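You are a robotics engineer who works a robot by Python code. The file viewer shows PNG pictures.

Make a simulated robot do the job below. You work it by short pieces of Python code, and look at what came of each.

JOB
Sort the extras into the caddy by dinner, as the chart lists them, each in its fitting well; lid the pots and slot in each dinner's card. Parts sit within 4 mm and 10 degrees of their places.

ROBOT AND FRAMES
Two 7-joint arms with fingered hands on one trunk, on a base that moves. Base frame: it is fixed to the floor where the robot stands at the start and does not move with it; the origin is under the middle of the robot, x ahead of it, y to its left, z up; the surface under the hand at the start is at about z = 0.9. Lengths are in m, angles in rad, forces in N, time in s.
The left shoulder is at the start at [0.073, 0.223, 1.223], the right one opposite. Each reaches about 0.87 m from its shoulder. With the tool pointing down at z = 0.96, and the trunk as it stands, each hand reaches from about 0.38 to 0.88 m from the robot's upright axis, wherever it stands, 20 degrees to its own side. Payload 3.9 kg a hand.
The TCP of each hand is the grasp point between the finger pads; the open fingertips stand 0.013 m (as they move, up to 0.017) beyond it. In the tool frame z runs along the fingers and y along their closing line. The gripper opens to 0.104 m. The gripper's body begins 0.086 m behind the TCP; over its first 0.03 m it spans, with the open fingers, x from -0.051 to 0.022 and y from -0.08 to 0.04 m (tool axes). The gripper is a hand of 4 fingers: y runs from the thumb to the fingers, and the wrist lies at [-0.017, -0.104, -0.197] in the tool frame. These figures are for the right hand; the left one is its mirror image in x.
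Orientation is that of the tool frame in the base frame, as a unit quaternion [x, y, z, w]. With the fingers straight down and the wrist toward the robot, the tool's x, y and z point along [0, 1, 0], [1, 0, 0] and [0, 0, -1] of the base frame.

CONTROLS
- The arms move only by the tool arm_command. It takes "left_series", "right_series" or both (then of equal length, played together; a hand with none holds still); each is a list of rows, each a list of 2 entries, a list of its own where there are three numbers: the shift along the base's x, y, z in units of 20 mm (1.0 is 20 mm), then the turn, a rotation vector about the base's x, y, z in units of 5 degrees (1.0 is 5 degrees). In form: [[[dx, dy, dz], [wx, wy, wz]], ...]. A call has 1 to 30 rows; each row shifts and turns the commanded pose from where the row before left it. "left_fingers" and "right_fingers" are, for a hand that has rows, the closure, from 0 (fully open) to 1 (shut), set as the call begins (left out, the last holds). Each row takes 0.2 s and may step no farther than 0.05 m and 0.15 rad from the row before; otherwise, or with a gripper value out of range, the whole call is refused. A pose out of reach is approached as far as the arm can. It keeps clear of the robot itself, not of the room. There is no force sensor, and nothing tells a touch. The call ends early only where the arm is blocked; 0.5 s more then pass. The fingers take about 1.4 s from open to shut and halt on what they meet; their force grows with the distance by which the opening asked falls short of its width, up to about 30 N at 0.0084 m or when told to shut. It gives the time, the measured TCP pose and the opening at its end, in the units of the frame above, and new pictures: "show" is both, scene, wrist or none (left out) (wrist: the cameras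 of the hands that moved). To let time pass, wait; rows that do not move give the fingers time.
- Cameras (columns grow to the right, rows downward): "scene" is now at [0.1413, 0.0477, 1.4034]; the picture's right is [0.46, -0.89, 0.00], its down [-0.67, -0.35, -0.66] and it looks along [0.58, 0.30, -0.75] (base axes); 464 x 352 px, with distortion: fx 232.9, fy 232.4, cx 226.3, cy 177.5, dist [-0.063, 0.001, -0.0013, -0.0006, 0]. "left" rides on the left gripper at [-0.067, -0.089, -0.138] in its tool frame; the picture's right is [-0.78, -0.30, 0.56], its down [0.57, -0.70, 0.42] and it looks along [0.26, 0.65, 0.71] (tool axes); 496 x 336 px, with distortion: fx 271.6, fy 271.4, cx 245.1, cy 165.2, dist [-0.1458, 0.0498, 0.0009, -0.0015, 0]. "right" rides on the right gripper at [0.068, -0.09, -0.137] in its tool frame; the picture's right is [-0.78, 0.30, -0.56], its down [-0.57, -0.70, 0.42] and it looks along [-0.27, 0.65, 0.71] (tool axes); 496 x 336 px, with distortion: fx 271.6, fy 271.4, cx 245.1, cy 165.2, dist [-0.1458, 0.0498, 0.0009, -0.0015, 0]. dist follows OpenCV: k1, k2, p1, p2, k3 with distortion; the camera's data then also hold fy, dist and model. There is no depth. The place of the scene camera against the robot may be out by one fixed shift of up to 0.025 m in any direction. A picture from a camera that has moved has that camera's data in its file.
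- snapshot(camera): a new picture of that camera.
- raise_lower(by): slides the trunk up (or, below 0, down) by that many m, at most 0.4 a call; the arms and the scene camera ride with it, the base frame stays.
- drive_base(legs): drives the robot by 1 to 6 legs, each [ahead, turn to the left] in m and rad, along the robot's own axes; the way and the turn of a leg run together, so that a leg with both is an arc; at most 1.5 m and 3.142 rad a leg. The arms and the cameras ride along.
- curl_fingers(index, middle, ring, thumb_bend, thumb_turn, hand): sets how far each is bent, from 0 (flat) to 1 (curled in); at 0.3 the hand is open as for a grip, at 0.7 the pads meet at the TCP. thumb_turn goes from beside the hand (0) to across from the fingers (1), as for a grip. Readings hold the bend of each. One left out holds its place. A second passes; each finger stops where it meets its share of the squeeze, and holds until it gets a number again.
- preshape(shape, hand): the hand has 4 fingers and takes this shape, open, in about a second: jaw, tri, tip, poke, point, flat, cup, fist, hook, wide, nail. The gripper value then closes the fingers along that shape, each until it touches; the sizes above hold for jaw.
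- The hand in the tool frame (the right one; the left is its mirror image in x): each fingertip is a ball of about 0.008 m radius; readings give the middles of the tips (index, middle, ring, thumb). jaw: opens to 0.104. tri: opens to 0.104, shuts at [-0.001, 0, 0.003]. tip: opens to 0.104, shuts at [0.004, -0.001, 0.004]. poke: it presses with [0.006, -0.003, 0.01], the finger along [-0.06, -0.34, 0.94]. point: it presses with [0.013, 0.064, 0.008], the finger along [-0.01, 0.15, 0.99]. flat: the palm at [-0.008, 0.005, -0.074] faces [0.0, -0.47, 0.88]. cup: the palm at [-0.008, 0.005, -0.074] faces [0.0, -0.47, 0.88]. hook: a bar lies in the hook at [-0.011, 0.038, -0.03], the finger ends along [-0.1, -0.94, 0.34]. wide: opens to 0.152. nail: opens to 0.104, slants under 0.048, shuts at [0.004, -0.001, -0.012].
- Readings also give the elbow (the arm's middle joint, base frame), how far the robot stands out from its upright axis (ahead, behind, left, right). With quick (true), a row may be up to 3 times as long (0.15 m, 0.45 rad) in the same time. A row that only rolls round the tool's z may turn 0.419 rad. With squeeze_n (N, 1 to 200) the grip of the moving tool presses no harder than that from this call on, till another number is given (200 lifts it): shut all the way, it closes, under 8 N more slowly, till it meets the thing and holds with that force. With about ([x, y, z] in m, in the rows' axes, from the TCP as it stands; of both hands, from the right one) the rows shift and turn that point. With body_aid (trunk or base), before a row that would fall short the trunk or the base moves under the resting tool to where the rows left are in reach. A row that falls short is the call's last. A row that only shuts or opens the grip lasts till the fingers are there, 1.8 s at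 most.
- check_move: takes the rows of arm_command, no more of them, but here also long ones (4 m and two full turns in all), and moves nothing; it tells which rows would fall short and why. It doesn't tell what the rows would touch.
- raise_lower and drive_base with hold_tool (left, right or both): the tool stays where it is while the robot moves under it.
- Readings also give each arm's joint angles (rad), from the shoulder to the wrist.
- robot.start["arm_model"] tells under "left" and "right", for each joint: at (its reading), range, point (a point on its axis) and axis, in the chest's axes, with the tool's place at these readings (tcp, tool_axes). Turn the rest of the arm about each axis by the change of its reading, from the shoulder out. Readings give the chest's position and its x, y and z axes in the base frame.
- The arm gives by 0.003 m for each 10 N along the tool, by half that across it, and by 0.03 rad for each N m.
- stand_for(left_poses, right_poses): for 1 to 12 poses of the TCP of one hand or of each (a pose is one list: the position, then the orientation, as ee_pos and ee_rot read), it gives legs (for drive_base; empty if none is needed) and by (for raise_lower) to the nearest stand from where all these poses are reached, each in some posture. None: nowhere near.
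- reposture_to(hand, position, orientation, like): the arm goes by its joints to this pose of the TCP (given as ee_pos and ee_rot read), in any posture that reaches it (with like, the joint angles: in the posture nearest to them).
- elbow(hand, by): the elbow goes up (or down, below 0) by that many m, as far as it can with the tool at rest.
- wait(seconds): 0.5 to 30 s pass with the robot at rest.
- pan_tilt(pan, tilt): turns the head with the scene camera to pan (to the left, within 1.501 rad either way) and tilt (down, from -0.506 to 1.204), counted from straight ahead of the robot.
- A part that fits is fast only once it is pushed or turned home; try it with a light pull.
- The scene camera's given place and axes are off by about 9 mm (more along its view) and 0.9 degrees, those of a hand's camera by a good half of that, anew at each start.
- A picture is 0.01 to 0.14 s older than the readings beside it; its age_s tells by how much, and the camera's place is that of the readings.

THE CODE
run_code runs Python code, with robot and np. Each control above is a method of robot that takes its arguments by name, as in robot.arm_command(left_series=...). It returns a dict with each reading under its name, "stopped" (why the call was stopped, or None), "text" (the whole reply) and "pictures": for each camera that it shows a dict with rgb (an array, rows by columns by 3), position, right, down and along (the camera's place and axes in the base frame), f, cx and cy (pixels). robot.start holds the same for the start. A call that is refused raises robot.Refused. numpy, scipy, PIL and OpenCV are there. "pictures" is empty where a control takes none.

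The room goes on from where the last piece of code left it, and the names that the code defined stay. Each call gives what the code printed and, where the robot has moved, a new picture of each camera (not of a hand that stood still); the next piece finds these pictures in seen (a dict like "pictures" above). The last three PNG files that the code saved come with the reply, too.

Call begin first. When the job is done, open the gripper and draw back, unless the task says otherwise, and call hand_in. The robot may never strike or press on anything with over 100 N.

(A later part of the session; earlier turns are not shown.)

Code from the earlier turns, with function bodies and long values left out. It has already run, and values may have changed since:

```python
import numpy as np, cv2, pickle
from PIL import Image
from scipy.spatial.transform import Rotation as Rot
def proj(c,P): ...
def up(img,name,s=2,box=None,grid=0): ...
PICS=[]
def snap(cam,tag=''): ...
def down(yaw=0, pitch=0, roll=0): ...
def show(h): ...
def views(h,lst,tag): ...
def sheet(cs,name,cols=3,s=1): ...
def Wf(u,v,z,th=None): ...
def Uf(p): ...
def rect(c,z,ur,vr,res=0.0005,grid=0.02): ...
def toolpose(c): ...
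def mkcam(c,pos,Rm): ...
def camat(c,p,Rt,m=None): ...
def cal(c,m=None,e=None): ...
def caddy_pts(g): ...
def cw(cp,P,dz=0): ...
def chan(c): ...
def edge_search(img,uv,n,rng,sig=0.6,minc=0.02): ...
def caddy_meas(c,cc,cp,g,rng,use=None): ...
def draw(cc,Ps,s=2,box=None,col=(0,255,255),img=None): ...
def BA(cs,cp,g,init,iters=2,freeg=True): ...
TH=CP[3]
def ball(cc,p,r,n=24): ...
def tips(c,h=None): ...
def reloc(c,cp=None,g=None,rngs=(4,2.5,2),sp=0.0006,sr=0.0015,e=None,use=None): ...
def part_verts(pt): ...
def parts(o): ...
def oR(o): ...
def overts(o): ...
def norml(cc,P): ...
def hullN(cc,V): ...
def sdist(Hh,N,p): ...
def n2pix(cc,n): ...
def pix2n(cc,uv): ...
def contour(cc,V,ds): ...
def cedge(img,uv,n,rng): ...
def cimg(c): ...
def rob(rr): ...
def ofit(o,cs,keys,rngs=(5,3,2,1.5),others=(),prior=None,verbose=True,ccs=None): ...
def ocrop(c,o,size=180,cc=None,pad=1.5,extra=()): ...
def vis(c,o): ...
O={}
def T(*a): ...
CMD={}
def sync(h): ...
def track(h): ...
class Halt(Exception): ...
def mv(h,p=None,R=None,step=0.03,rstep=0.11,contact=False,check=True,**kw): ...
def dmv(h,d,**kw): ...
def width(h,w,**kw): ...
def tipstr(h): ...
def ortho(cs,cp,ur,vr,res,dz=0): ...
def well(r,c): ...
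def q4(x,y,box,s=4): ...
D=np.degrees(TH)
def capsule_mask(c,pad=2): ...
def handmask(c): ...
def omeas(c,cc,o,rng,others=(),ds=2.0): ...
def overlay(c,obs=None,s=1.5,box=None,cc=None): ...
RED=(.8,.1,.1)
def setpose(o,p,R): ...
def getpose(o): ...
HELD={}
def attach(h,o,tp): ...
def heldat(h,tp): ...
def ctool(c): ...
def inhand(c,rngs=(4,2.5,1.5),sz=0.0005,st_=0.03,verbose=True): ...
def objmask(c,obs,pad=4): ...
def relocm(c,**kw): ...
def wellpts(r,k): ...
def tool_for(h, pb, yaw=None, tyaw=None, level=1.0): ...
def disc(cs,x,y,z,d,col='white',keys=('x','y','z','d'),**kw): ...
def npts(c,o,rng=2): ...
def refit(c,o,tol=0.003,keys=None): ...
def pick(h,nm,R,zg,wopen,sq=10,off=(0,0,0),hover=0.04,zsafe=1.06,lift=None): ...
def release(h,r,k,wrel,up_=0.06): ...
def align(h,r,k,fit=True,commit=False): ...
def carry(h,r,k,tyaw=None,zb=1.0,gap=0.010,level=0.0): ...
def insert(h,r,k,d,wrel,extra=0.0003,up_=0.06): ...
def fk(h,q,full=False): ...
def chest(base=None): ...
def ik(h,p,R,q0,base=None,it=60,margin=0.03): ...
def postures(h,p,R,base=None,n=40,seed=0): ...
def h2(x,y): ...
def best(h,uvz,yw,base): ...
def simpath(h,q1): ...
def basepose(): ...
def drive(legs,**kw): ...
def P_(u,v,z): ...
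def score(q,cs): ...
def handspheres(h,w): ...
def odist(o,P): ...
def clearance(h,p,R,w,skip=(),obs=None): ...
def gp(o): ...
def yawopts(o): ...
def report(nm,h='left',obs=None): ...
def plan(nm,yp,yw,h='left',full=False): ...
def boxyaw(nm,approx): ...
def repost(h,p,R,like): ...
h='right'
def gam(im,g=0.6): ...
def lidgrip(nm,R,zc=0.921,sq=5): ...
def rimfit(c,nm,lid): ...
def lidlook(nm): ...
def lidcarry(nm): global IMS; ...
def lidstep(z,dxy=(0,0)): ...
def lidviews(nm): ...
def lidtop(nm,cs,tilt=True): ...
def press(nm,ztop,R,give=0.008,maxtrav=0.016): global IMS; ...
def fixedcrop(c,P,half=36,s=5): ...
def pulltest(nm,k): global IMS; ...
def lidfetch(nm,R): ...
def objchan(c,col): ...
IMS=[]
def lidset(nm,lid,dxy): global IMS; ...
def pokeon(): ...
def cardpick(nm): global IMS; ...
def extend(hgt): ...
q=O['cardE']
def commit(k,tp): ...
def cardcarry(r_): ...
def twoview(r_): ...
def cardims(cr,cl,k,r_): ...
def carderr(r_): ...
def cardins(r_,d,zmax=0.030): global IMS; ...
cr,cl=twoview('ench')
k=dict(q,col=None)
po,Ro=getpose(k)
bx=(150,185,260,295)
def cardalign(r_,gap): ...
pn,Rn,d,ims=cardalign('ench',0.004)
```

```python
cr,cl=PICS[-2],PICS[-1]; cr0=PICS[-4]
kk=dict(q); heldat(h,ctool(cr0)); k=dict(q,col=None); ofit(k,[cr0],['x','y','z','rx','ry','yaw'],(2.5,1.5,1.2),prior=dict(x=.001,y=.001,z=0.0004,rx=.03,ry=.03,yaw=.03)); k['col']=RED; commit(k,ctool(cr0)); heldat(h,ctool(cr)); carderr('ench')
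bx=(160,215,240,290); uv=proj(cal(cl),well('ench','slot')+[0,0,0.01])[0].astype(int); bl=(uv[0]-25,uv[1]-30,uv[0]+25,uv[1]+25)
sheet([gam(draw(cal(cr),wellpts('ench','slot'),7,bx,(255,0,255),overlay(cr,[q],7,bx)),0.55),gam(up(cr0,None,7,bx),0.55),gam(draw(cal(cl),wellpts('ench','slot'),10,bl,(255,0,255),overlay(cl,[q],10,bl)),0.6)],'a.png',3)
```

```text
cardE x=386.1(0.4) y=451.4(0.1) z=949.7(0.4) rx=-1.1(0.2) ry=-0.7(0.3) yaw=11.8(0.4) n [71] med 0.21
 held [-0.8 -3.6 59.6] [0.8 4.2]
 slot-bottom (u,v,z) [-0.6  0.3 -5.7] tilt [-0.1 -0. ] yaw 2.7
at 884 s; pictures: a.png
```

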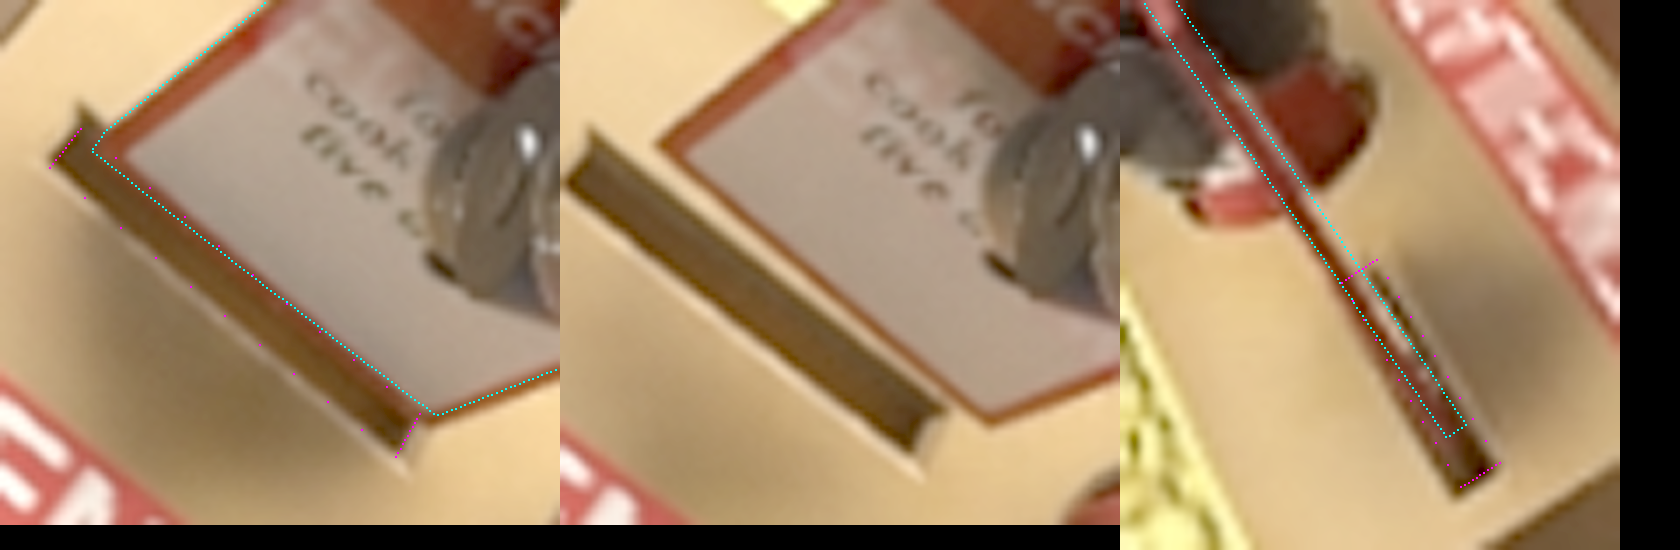

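```python
heldat(h,ctool(cr0)); k=dict(q,col=None); k.update(x=0.3855,y=0.4513,z=0.9495,rx=np.radians(-1.2),ry=np.radians(-0.6),yaw=np.radians(9.2)); k['col']=RED; commit(k,ctool(cr0)); heldat(h,ctool(cr)); d=carderr('ench')
def cardins(r_,d,deps=(0.003,0.007,0.013,0.019,0.022,0.024,0.026,0.028)):
    global IMS; IMS=[]; q=HELD[h]['o']; top=well(r_,'slot')[2]
    dmv(h,(d[0],d[1],d[2]+0.002),step=0.003,contact=True); z0=CMD[h][0][2]-0.002
    for dep in deps:
        mv(h,np.r_[CMD[h][0][:2],z0-dep],step=0.003,contact=True); c=snap(h); e=ctool(c)[0]-CMD[h][0]; heldat(h,ctool(c))
        print('depth %.0f'%(dep*1e3),'give',(e*1e3).round(1),tipstr(h))
        IMS.append(overlay(c,[q],2,(140,170,290,320)))
        if e[2]>0.002: break
    return dep
dep=cardins('ench',d+Wf(0,0.0002,0)); sheet(IMS,'b.png',4); cr,cl=twoview('ench'); carderr('ench'); sheet(cardims(cr,cl,q,'ench'),'a.png',3)
```

```text
held [-0.8 -4.3 59.7] [0.8 4.3]
 slot-bottom (u,v,z) [ 0.1  0.4 -5.5] tilt [-0.2  0.1] yaw 0.1
depth 3 give [-0.2 -0.3 -0.8] [[7, 8, 5], [-12, 6, 5], [-31, -4, -64], [1, -7, 4]]
depth 7 give [-0.3  1.1 -0.5] [[7, 8, 5], [-12, 6, 5], [-31, -4, -64], [1, -7, 4]]
depth 13 give [-0.7 -0.1 -0.5] [[7, 8, 5], [-12, 6, 5], [-31, -4, -64], [1, -7, 4]]
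depth 19 give [-0.3  1.1  0.2] [[7, 8, 5], [-12, 6, 5], [-31, -4, -64], [1, -7, 4]]
depth 22 give [-0.9 -0.7 -0.6] [[7, 8, 5], [-12, 6, 5], [-31, -4, -64], [1, -7, 4]]
depth 24 give [-0.9  0.6  1.4] [[7, 8, 5], [-12, 5, 5], [-31, -4, -64], [1, -7, 4]]
depth 26 give [-2.2  0.6  3.4] [[7, 8, 5], [-12, 5, 5], [-31, -4, -64], [1, -7, 4]]
 reloc R (21, 0.27913701614410624, array([ 1.059 , -0.3417, -0.1806, -0.262 ,  0.3611, -0.7656]))
 reloc L (33, 0.1349818912027149, array([ 0.3894,  0.2027, -0.3063,  0.411 , -0.461 ,  0.0855]))
 slot-bottom (u,v,z) [ 0.8 -1.3 22.4] tilt [-0. -0.] yaw 0.1
at 890 s; pictures: scene, right, b.png, a.png
```

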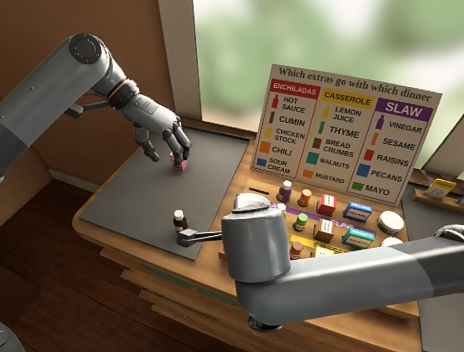

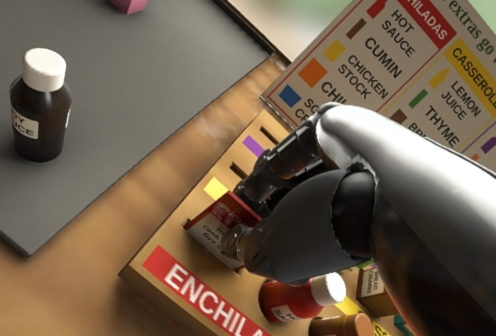

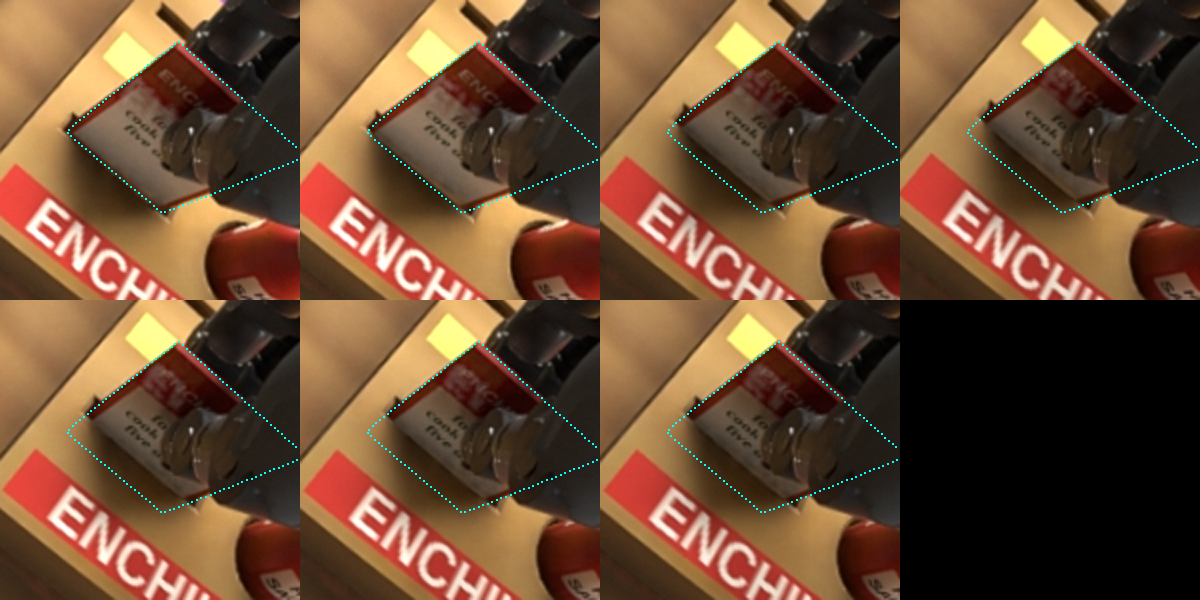

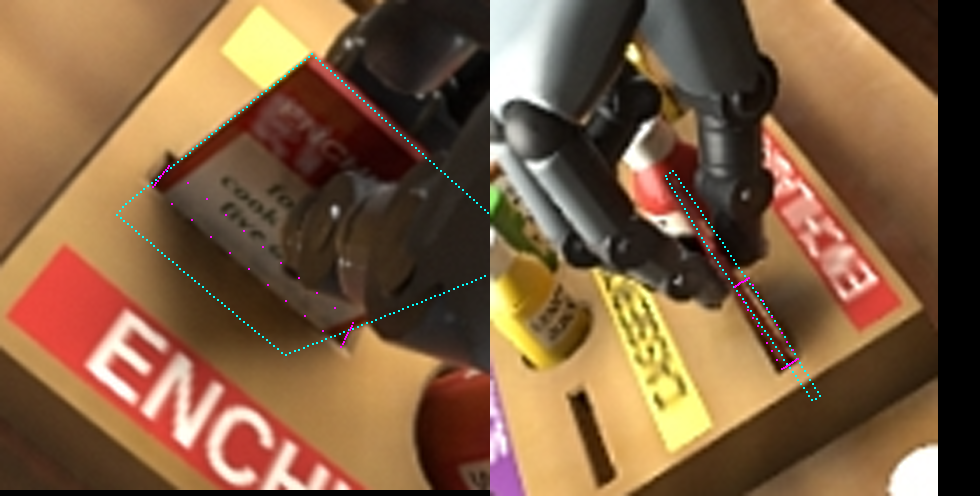

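```python
def cardrel(r_,back):
    q=HELD[h]['o']; print(dmv(h,(0,0,back),contact=True)); c=snap(h); heldat(h,ctool(c)); zb=q['z']
    width(h,0.024); HELD.pop(h); w=well(r_,'slot'); q.update(x=w[0],y=w[1],z=0.9123,rx=0,ry=0,yaw=TH,zmin=w[2],piv=0.0)
    dmv(h,(0,0,0.012),step=0.006); dmv(h,(0,0,0.05),step=0.015)
    cr=snap('right'); cl=snap('left'); relocm(cr); relocm(cl)
    return cr,cl
cr,cl=cardrel('ench',0.003); sheet(cardims(cr,cl,q,'ench'),'a.png',3)
```

```text
[-1.6303  0.5928  0.4046]
at 894 s; pictures: scene, right, a.png
```

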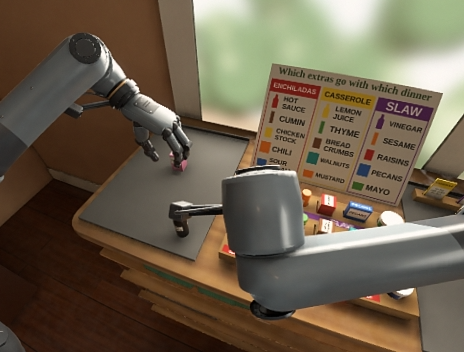

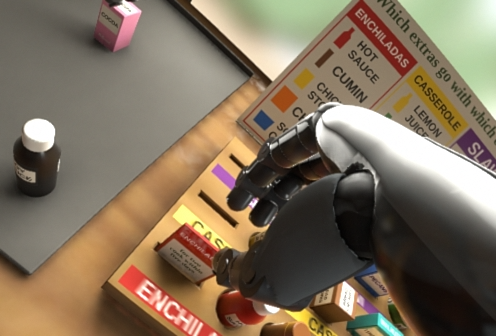

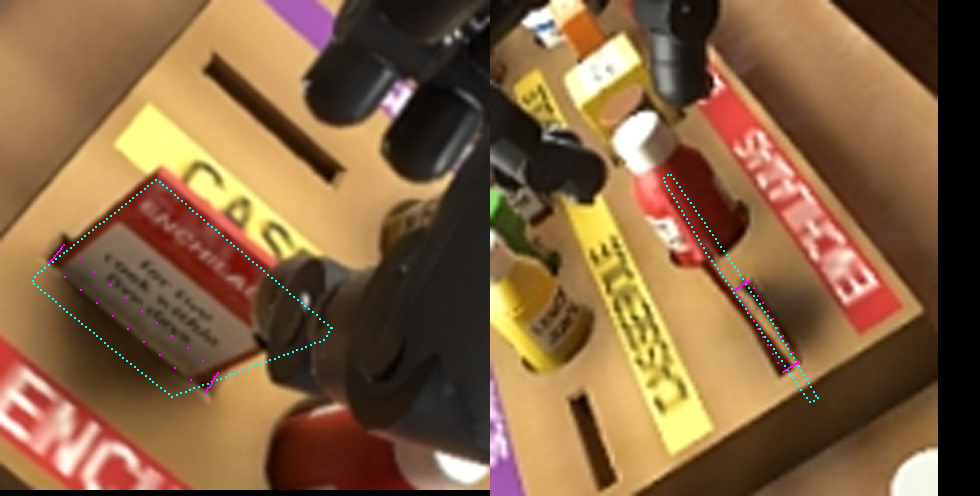

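```python
def cardfetch(nm):
    mv(h,np.r_[CMD[h][0][:2],1.07]); mv(h,P_(0.60,0.05,1.08),down(D)); mv(h,P_(0.68,-0.12,1.06))
    try: c=cardpick(nm)
    finally: sheet(IMS,'a.png',4)
    extend(0.0782); q=O[nm]
    mv(h,np.r_[CMD[h][0][:2],1.06]); mv(h,P_(0.60,-0.14,1.075)); c=snap(h); heldat(h,ctool(c)); best=None
    for dy in(-0.14,-0.05,0.03):
        k=dict(q); k['yaw']+=dy; k['ry']+=0.04
        ofit(k,[c],['x','y','z','rx','ry','yaw'],(7,5,3,2,1.5),prior=dict(x=.001,y=.001,z=0.001,rx=.1,ry=.1,yaw=.1))
        m=omeas(c,cal(c),k,1.5)[0]; s=(np.abs(sdist(*hullN(cal(c),overts(k)[0]),m))*272<0.5).sum()
        if best is None or s>best[0]: best=(s,k)
    k=best[1]; k2=dict(k,col=None); ofit(k2,[c],['x','y','z','rx','ry','yaw'],(1.5,1.2),prior=dict(x=.001,y=.001,z=0.0004,rx=.03,ry=.03,yaw=.03))
    commit(k,ctool(c)); bx=(160,180,270,290)
    sheet([gam(overlay(c,[k],5,bx),0.7),gam(overlay(c,[k2],5,bx),0.7)],'b.png'); return c,k,k2
c,k,k2=cardfetch('cardC'); print([Uf(getpose(x_)[0]-ctool(c)[0])*1e3 for x_ in(k,k2)])
```

```text
cardC x=772.3(0.1) y=67.0(0.1) yaw=11.5(0.4) n [49] med 0.11
cardC x=773.2(19.3) y=67.2(5.3) n [25] med 0.24
[-1.4258  0.5733 49.0956]
0.0003 [[7, 5, 4], [-12, 5, 3], [-30, -5, -64], [0, -10, 2]]
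[ 0.2038  1.1372 -1.044 ]
0.0003 [[7, 5, 4], [-12, 5, 3], [-30, -5, -64], [0, -10, 2]]
cardC x=614.6(0.6) y=-16.0(0.2) z=1013.5(0.8) rx=-0.8(0.2) ry=5.7(0.4) yaw=10.8(0.4) n [72] med 0.15
cardC x=614.6(0.6) y=-16.0(0.2) z=1013.5(0.8) rx=-0.8(0.2) ry=5.7(0.4) yaw=10.9(0.4) n [72] med 0.14
cardC x=614.6(0.6) y=-16.0(0.2) z=1013.5(0.8) rx=-0.7(0.2) ry=5.8(0.4) yaw=10.9(0.4) n [72] med 0.13
cardC x=614.5(0.8) y=-16.5(0.2) z=1013.5(0.4) rx=-0.7(0.3) ry=5.4(0.9) yaw=11.1(0.4) n [70] med 0.09
 held [-1.5 -6.4 60.8] [-0.4  5.8]
[array([ -6.3726,  -1.5439, -60.7885]), array([ -6.2518,  -2.0172, -60.7785])]
at 913 s; pictures: scene, right, a.png, b.png
```

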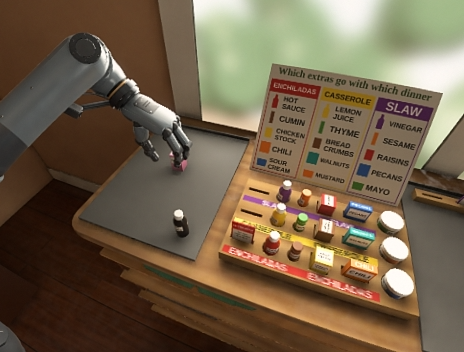

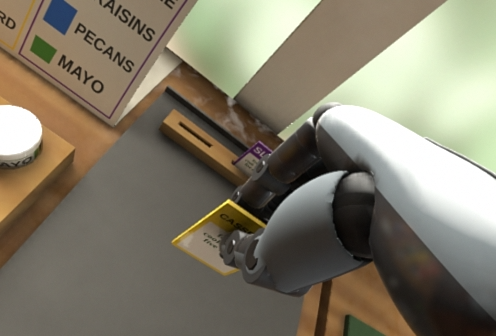

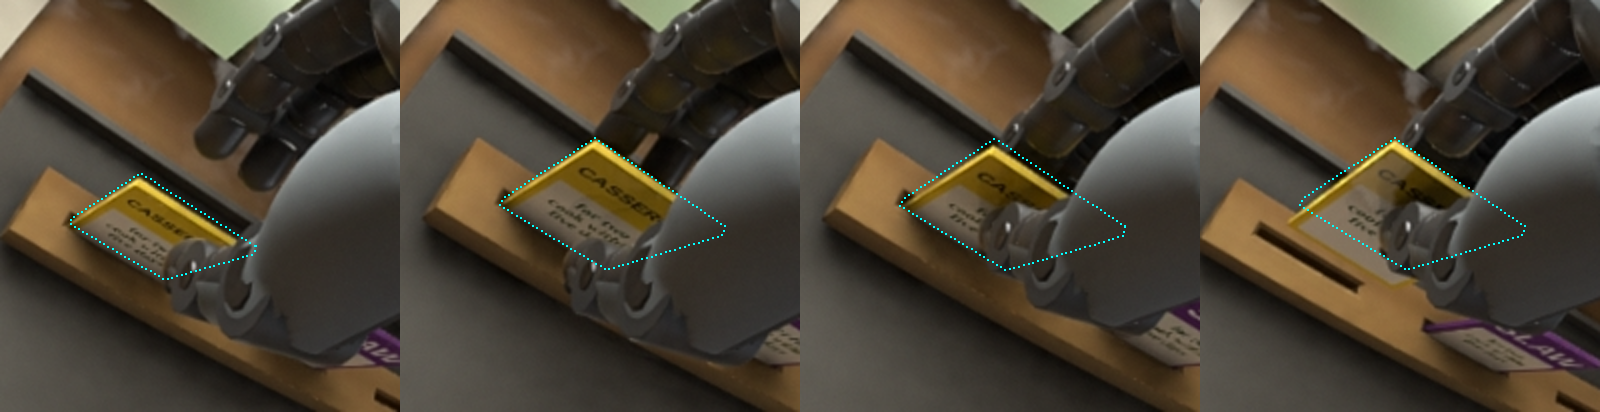

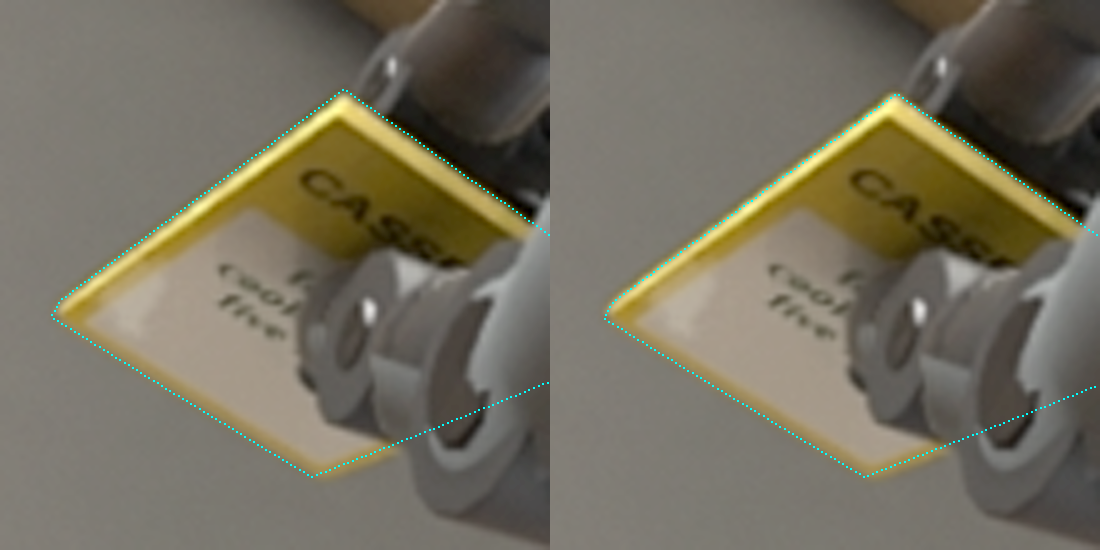

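```python
def fitfull(c,k):
    m=handmask(c).copy(); c2=dict(c); cv2.fillPoly(m,[np.array([(215,266),(236,263),(238,280),(215,285)])],1); c2['hm']=m
    k=dict(k); ofit(k,[c2],['x','y','z','rx','ry','yaw','ly'],(2,1.5,1.2),prior=dict(x=.001,y=.001,z=0.0003,rx=.03,ry=.03,yaw=.03,ly=.002)); print(Uf(getpose(k)[0]-ctool(c)[0])*1e3); return k
k3=fitfull(c,k); commit(k3,ctool(c)); q=O['cardC']; i0=gam(overlay(c,[k3],4.5,(160,180,270,290)),0.7)
cardcarry('cass')
mv('left',P_(0.609,0.565,1.055),down(D-85,5))
cr,cl=twoview('cass'); d=carderr('cass'); sheet([i0]+cardims(cr,cl,q,'cass'),'a.png',3)
```

```text
cardC x=614.6(0.3) y=-17.0(0.2) z=1013.5(0.3) rx=-0.8(0.2) ry=5.6(0.3) yaw=11.0(0.4) ly=51.0(0.4) n [79] med 0.11
[ -6.4123  -2.5144 -60.7523]
 held [-2.5 -6.4 60.8] [-0.4  5.7]
right [0.4562 0.4701 1.0846] [0.6222 0.7813 0.036  0.034 ] w 0.0002 q [1.464, 0.545, -1.281, 2.089, 0.808, -1.731, 1.756] elb [0.4274, 0.0892, 1.2331]
right [0.4558 0.4713 1.0208] [0.6218 0.7817 0.037  0.032 ] w 0.0002 q [1.377, 0.52, -1.401, 2.065, 0.668, -1.663, 1.801] elb [0.4221, 0.0877, 1.1992]
 reloc R (30, 0.1532801076773087, array([ 0.556 , -0.6615, -0.1791, -0.4233,  0.1132,  0.0879]))
 reloc L (63, 0.13902758694423278, array([ 0.2866, -0.2617, -0.6988,  0.9021, -0.8676,  1.4924]))
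 slot-bottom (u,v,z) [ -0.2  -0.5 -24.1] tilt [0.1 0. ] yaw 0.2
at 921 s; pictures: scene, right, left, a.png
```

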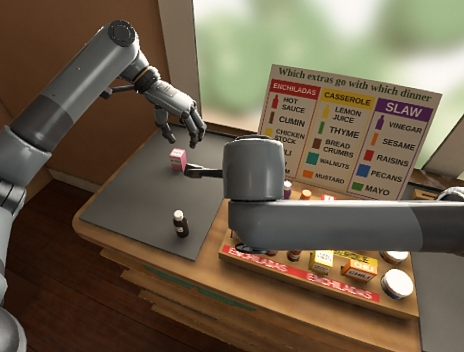

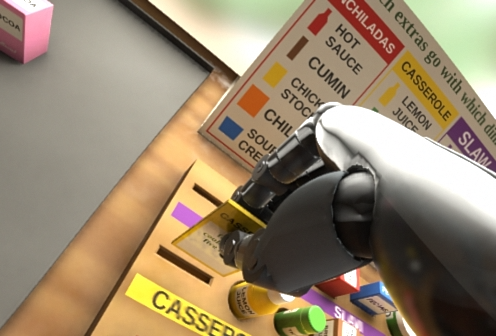

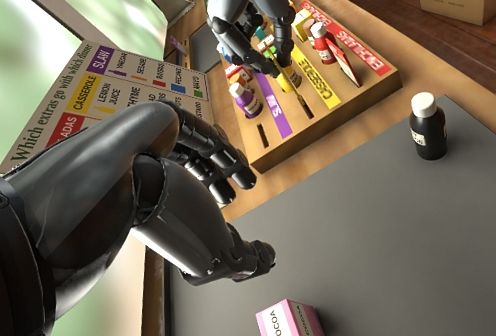

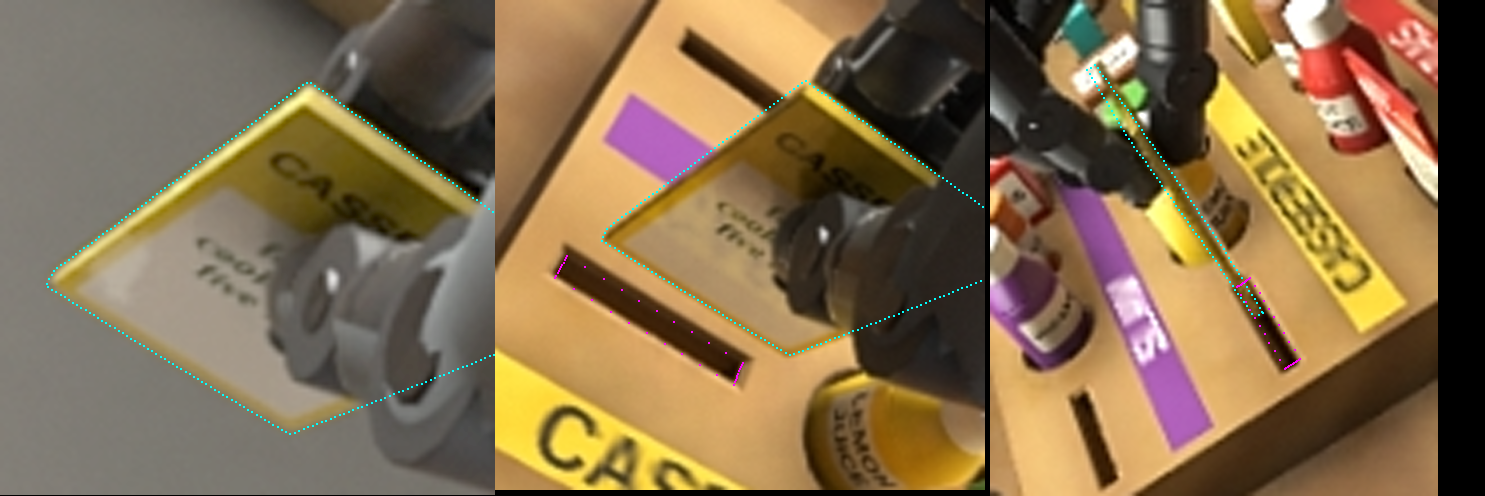

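```python
dmv(h,d+[0,0,0.006],step=0.008); cr,cl=twoview('cass'); d=carderr('cass'); ims=cardims(cr,cl,q,'cass')
dep=cardins('cass',d*[.7,.7,1],deps=(0.003,0.007,0.013,0.019,0.022,0.024,0.026)); cr,cl=twoview('cass'); carderr('cass'); sheet(ims[:1]+cardims(cr,cl,q,'cass'),'a.png',3)
```

```text
reloc R (22, 0.13435077984052213, array([ 0.0741, -0.9552, -0.5415, -0.3939,  0.2835, -0.1381]))
 reloc L (52, 0.12886497567624702, array([-0.2723, -0.2194, -0.5942,  0.8379, -0.3436,  0.4176]))
 slot-bottom (u,v,z) [-0.3 -0.1 -5.9] tilt [0.1 0.2] yaw 0.3
depth 3 give [-0.1  1.1 -1.2] [[7, 5, 4], [-11, 5, 4], [-30, -5, -64], [0, -10, 2]]
depth 7 give [ 1.6  0.4 -1.5] [[7, 5, 4], [-11, 5, 4], [-30, -5, -64], [0, -10, 2]]
depth 13 give [-0.1 -0.1  0.8] [[7, 5, 4], [-11, 5, 4], [-30, -5, -64], [0, -10, 2]]
depth 19 give [ 0.7 -0.6  0.1] [[7, 5, 4], [-11, 5, 4], [-30, -5, -64], [0, -10, 2]]
depth 22 give [ 0.5  0.3 -0.6] [[7, 5, 4], [-11, 5, 4], [-30, -5, -64], [0, -10, 2]]
depth 24 give [-0.4  0.1 -0.8] [[7, 5, 4], [-11, 5, 4], [-30, -5, -64], [0, -10, 2]]
depth 26 give [0.7 0.6 0.2] [[7, 5, 4], [-11, 4, 3], [-30, -5, -64], [0, -10, 2]]
 reloc R None
 reloc L (44, 0.11875453780455948, array([-0.2463, -0.2393, -0.624 ,  0.7994, -0.2937,  0.4018]))
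 slot-bottom (u,v,z) [-0.4 -0.5 24.7] tilt [ 0.1 -0. ] yaw 0.2
at 928 s; pictures: scene, right, a.png
```

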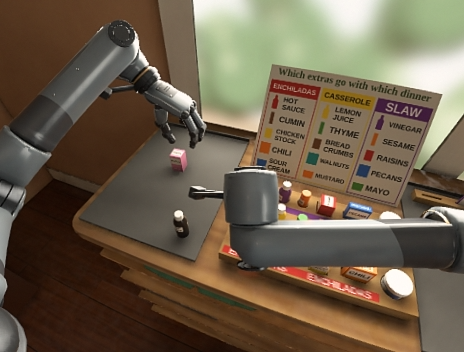

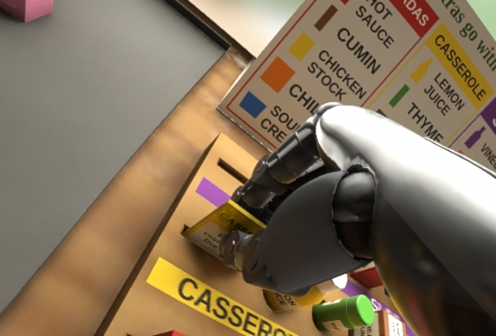

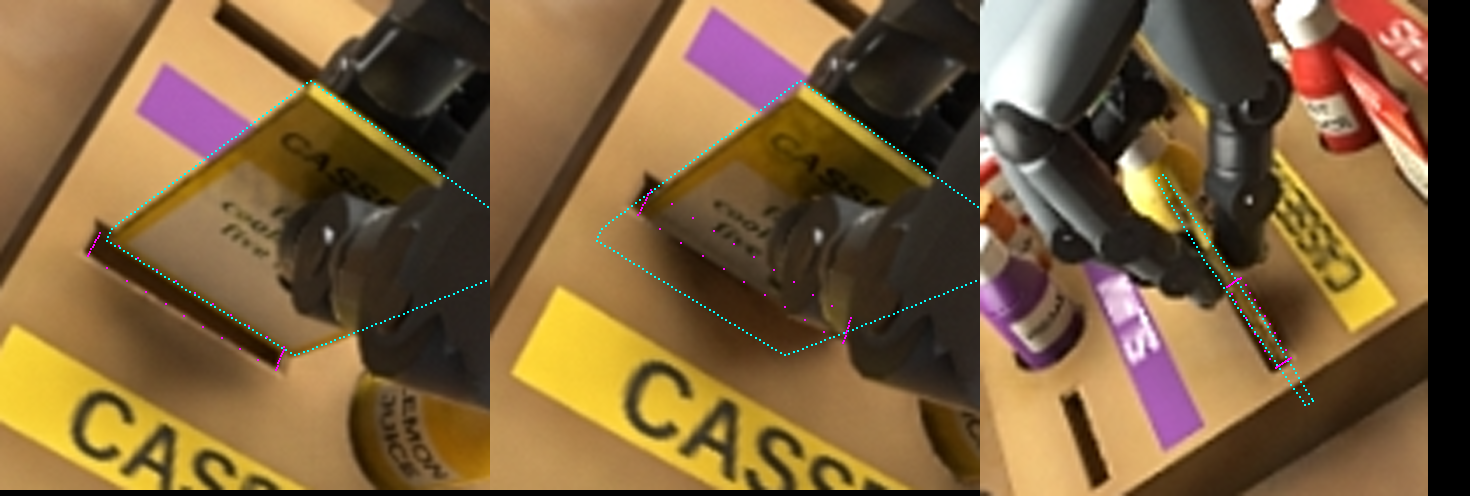

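```python
for i in range(2):
    dmv(h,(0,0,-0.0015),contact=True); c=snap(h); e=ctool(c)[0]-CMD[h][0]; print((e*1e3).round(1))
    if e[2]>0.0018: break
cr,cl=cardrel('cass',max(0.0,float(e[2]))); sheet(cardims(cr,cl,q,'cass'),'c.png',3)
O['cardS']['ly']=0.050
c,k,k2=cardfetch('cardS'); print([Uf(getpose(x_)[0]-ctool(c)[0])*1e3 for x_ in(k,k2)]); k3=fitfull(c,k)
sheet([gam(overlay(c,[x_],4.5,(160,180,270,290)),0.7) for x_ in(k,k2,k3)],'b.png')
```

```text
[ 0.6 -0.8  0.5]
[ 0.8 -0.7  1.9]
[ 0.48   -0.4063 -0.312 ]
cardS x=791.0(0.1) y=-22.1(0.1) yaw=11.1(0.4) n [49] med 0.28
cardS x=790.5(19.3) y=-21.5(5.4) n [25] med 0.54
[-0.9415 -0.9057 49.5274]
0.0002 [[6, 5, 4], [-11, 5, 3], [-30, -7, -64], [-1, -10, 3]]
[ 0.9071 -0.8657  0.1   ]
0.0002 [[7, 4, 3], [-11, 5, 3], [-30, -4, -64], [-1, -10, 3]]
cardS x=614.5(0.5) y=-15.3(0.2) z=1012.6(0.8) rx=-0.9(0.2) ry=3.8(0.3) yaw=13.1(0.4) n [71] med 0.10
cardS x=614.5(0.5) y=-15.3(0.2) z=1012.6(0.8) rx=-0.9(0.2) ry=3.8(0.3) yaw=13.1(0.4) n [70] med 0.10
cardS x=614.5(0.5) y=-15.3(0.2) z=1012.6(0.8) rx=-0.9(0.2) ry=3.8(0.3) yaw=13.1(0.4) n [70] med 0.10
cardS x=614.6(0.3) y=-15.4(0.1) z=1012.6(0.4) rx=-0.6(0.2) ry=3.7(0.2) yaw=13.3(0.3) n [70] med 0.08
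 held [-1.6 -6.1 61.7] [-0.   4.1]
[array([ -5.9371,  -1.7451, -61.7452]), array([ -5.7128,  -1.548 , -61.751 ])]
cardS x=614.4(0.3) y=-15.3(0.2) z=1012.6(0.3) rx=-0.9(0.2) ry=3.8(0.3) yaw=13.0(0.4) ly=49.8(0.4) n [77] med 0.12
[ -5.9295  -1.6788 -61.7556]
at 951 s; pictures: scene, right, c.png, a.png, b.png
```

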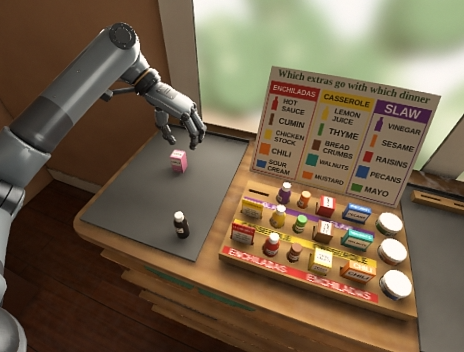

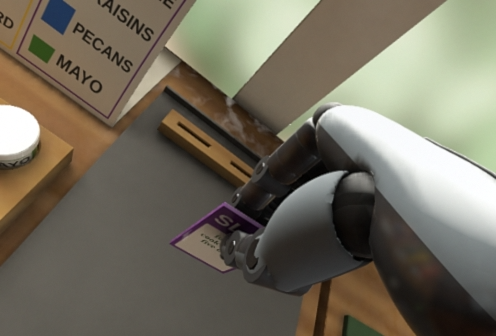

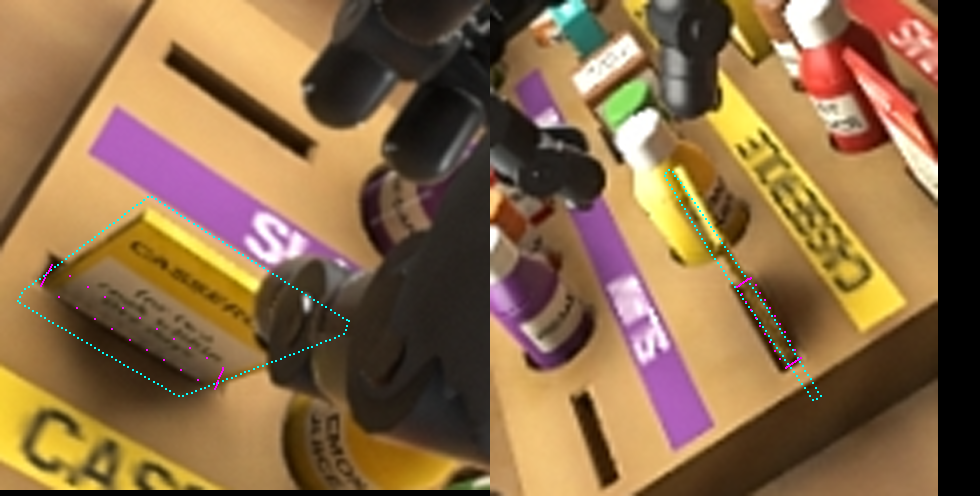

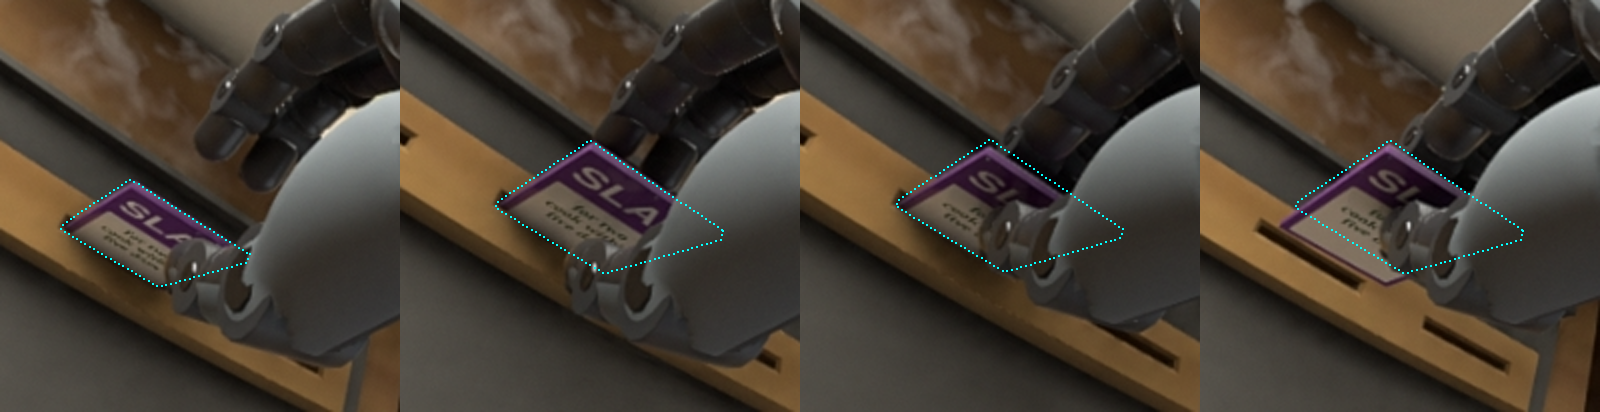

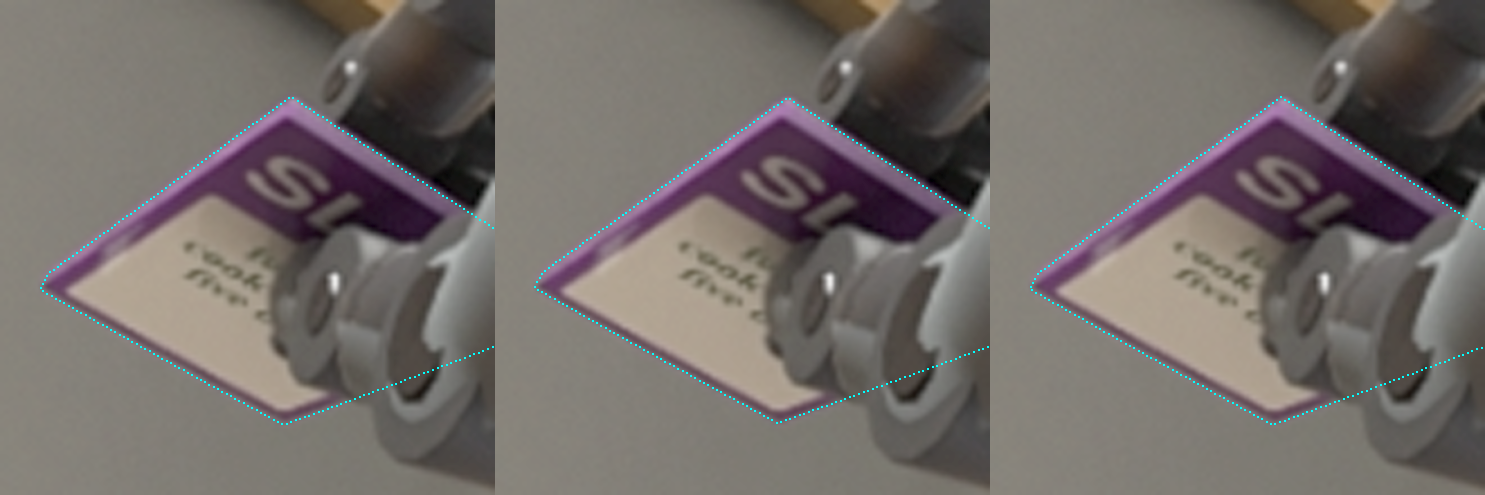

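```python
commit(k3,ctool(c)); q=O['cardS']
cardcarry('slaw')
mv('left',P_(0.68,0.565,1.055),down(D-85,5))
cr,cl=twoview('slaw'); d=carderr('slaw'); ims=cardims(cr,cl,q,'slaw')
dmv(h,d+[0,0,0.006],step=0.008); cr,cl=twoview('slaw'); d=carderr('slaw'); sheet(ims+cardims(cr,cl,q,'slaw'),'a.png',4)
```

```text
held [-1.5 -6.1 61.7] [-0.  4.]
right [0.5319 0.4841 1.0847] [0.6392 0.7682 0.028  0.022 ] w 0.0014 q [1.466, 0.518, -1.257, 1.838, 0.824, -1.614, 1.613] elb [0.4262, 0.0974, 1.2297]
right [0.5314 0.4836 1.0206] [0.6392 0.7682 0.028  0.021 ] w 0.0 q [1.384, 0.496, -1.36, 1.819, 0.71, -1.534, 1.669] elb [0.422, 0.0938, 1.203]
 reloc R None
 reloc L (43, 0.13234392108714738, array([-0.2567, -0.3806, -0.223 ,  0.3933, -0.2269,  0.4219]))
 slot-bottom (u,v,z) [ -0.2   0.1 -23.5] tilt [ 0.2 -0. ] yaw -0.1
 reloc R None
 reloc L (37, 0.09594239562613907, array([-0.3208, -0.2228, -0.1932,  0.2682, -0.0615, -0.152 ]))
 slot-bottom (u,v,z) [ 0.6 -1.  -7. ] tilt [0.1 0.1] yaw -0.2
at 960 s; pictures: scene, right, left, a.png
```

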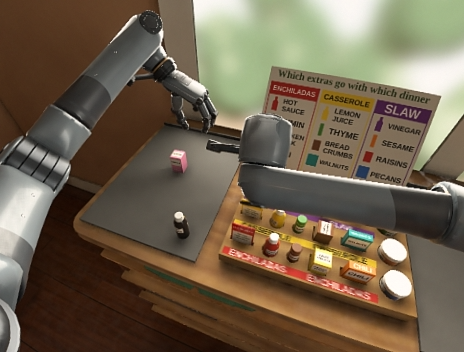

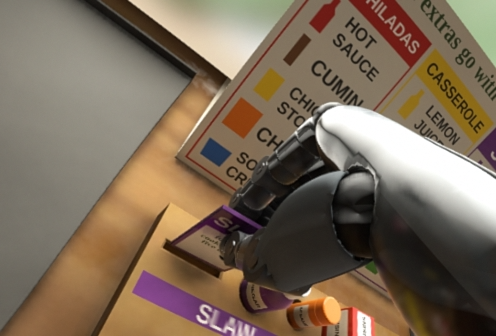

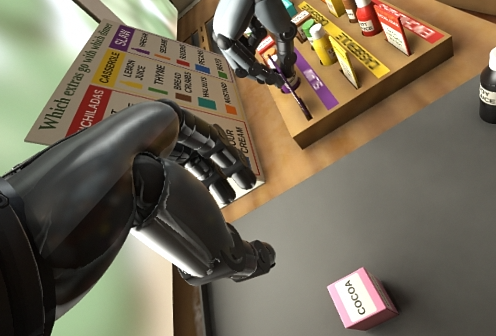

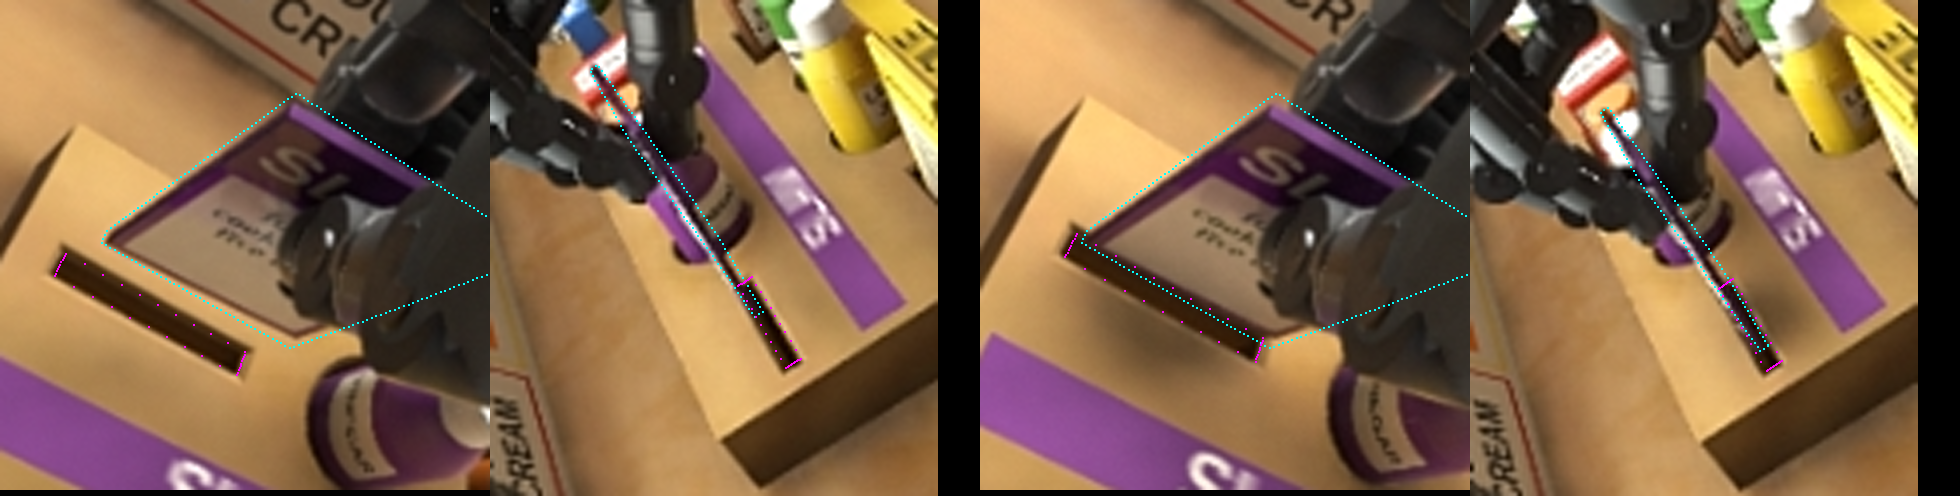

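```python
dmv(h,(0,0,0.016),step=0.008); print(tipstr(h))
def cardrefit(r_,rngs=(5,3,2,1.5)):
    q=HELD[h]['o']; cr,cl=twoview(r_); c2=dict(cr); m=handmask(cr).copy(); cv2.fillPoly(m,[np.array([(215,266),(232,263),(234,280),(215,285)])],1); c2['hm']=m
    k=dict(q); ofit(k,[c2],['x','y','z','rx','ry','yaw'],rngs,prior=dict(x=.001,y=.001,z=0.0004,rx=.08,ry=.08,yaw=.08))
    commit(k,ctool(cr)); d=carderr(r_); ims=cardims(cr,cl,q,r_); H=HELD[h]
    a_=oR(q).apply([0,0,1.]); dR=Rot.from_rotvec([0,0,TH-q['yaw']])*Rot.from_rotvec(np.cross(a_,[0,0,1.])); Rn=dR*CMD[h][1]
    return CMD[h][0]+d+CMD[h][1].apply(H['p'])-Rn.apply(H['p']),Rn,d,ims
pn,Rn,d,ims=cardrefit('slaw'); mv(h,pn+[0,0,0.018],Rn,step=0.005)
pn,Rn,d,ims2=cardrefit('slaw',(2.5,1.5)); sheet(ims+ims2,'a.png',4)
```

```text
[[8, 4, 4], [-11, 5, 3], [-30, -5, -64], [0, -10, 3]]
 reloc R None
 reloc L (44, 0.1198572464785948, array([-0.4105, -0.3637, -0.2894,  0.4226, -0.165 ,  0.0391]))
cardS x=531.2(0.9) y=481.0(0.2) z=957.5(0.4) rx=-0.1(0.3) ry=-0.5(0.9) yaw=14.9(0.4) n [70] med 0.41
 held [-3.1 -5.1 61.9] [0.5 3.5]
 slot-bottom (u,v,z) [ -1.3   1.6 -22.6] tilt [-0.1 -0.5] yaw 3.0
 reloc R None
 reloc L (44, 0.12587626046791273, array([ 0.4336, -0.4388, -0.0367,  0.0687, -0.5288,  0.5727]))
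cardS x=531.5(0.9) y=482.5(0.3) z=953.2(0.4) rx=-0.5(0.4) ry=-0.9(1.0) yaw=11.6(0.5) n [44] med 0.42
 held [-3.5 -4.2 62. ] [0.7 2.8]
 slot-bottom (u,v,z) [ -2.1   0.6 -18.3] tilt [-0.5 -0.9] yaw -0.2
at 962 s; pictures: scene, right, a.png
```

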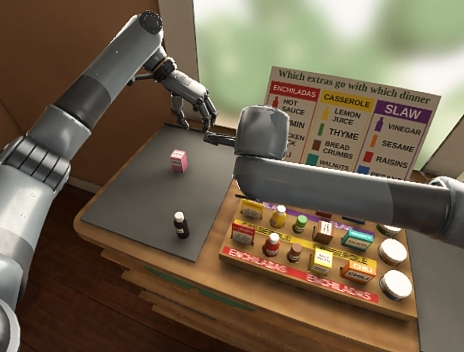

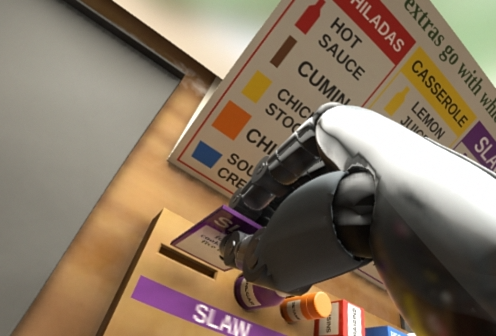

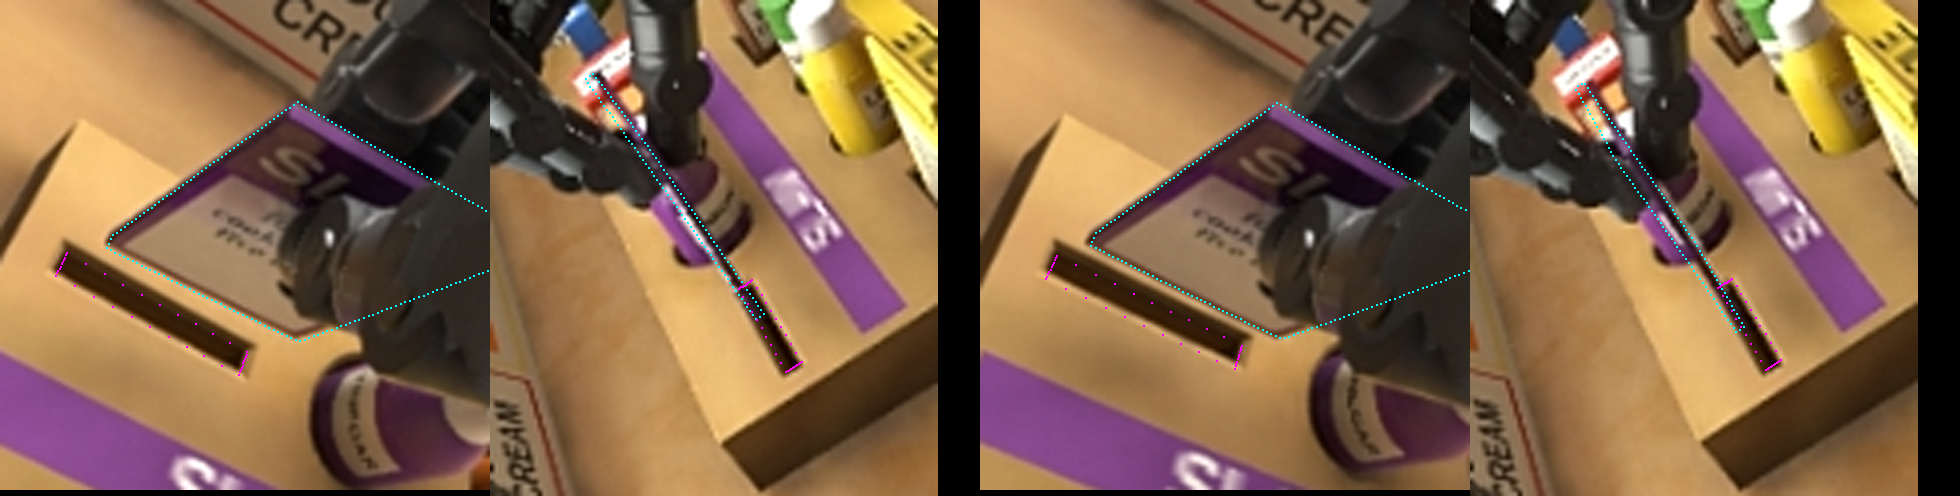

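```python
cr,cl=PICS[-2],PICS[-1]; c2=dict(cr); m=handmask(cr).copy(); cv2.fillPoly(m,[np.array([(215,266),(232,263),(234,280),(215,285)])],1); c2['hm']=m
_objchan3=objchan
def objchan(c,col):
    if col=='dark': return -c['rgb'][...,:2].astype(np.float32).mean(2)/255
    return _objchan3(c,col)
k=dict(heldat(h,ctool(cr)),col='dark'); c2['hm']=m.copy(); cv2.fillPoly(c2['hm'],[np.array([(228,195),(270,195),(270,240),(232,212)])],0)
ofit(k,[c2],['x','y','z','rx','ry','yaw'],(2,1.5,1.2),prior=dict(x=.001,y=.001,z=0.003,rx=.03,ry=.03,yaw=.08)); print(Uf(well('slaw','slot')-getpose(k)[0])*1e3)
bx=(155,195,245,285); uv=proj(cal(cl),well('slaw','slot')+[0,0,0.035])[0].astype(int); bl=(uv[0]-30,uv[1]-40,uv[0]+30,uv[1]+35); print(bl)
sheet([gam(draw(cal(cr),wellpts('slaw','slot'),7,bx,(255,0,255),overlay(cr,[k],7,bx)),0.7),gam(up(cl,None,8,bl),0.7),gam(draw(cal(cl),wellpts('slaw','slot'),8,bl,(255,0,255),overlay(cl,[k],8,bl)),0.7)],'a.png',3)
```

```text
cardS x=531.6(0.7) y=482.7(0.3) z=952.0(1.7) rx=-0.1(0.4) ry=-0.7(1.1) yaw=11.4(0.4) n [72] med 0.06
[ -2.1434   0.0151 -17.1099]
(np.int64(261), np.int64(49), np.int64(321), np.int64(124))
at 962 s; pictures: a.png
```

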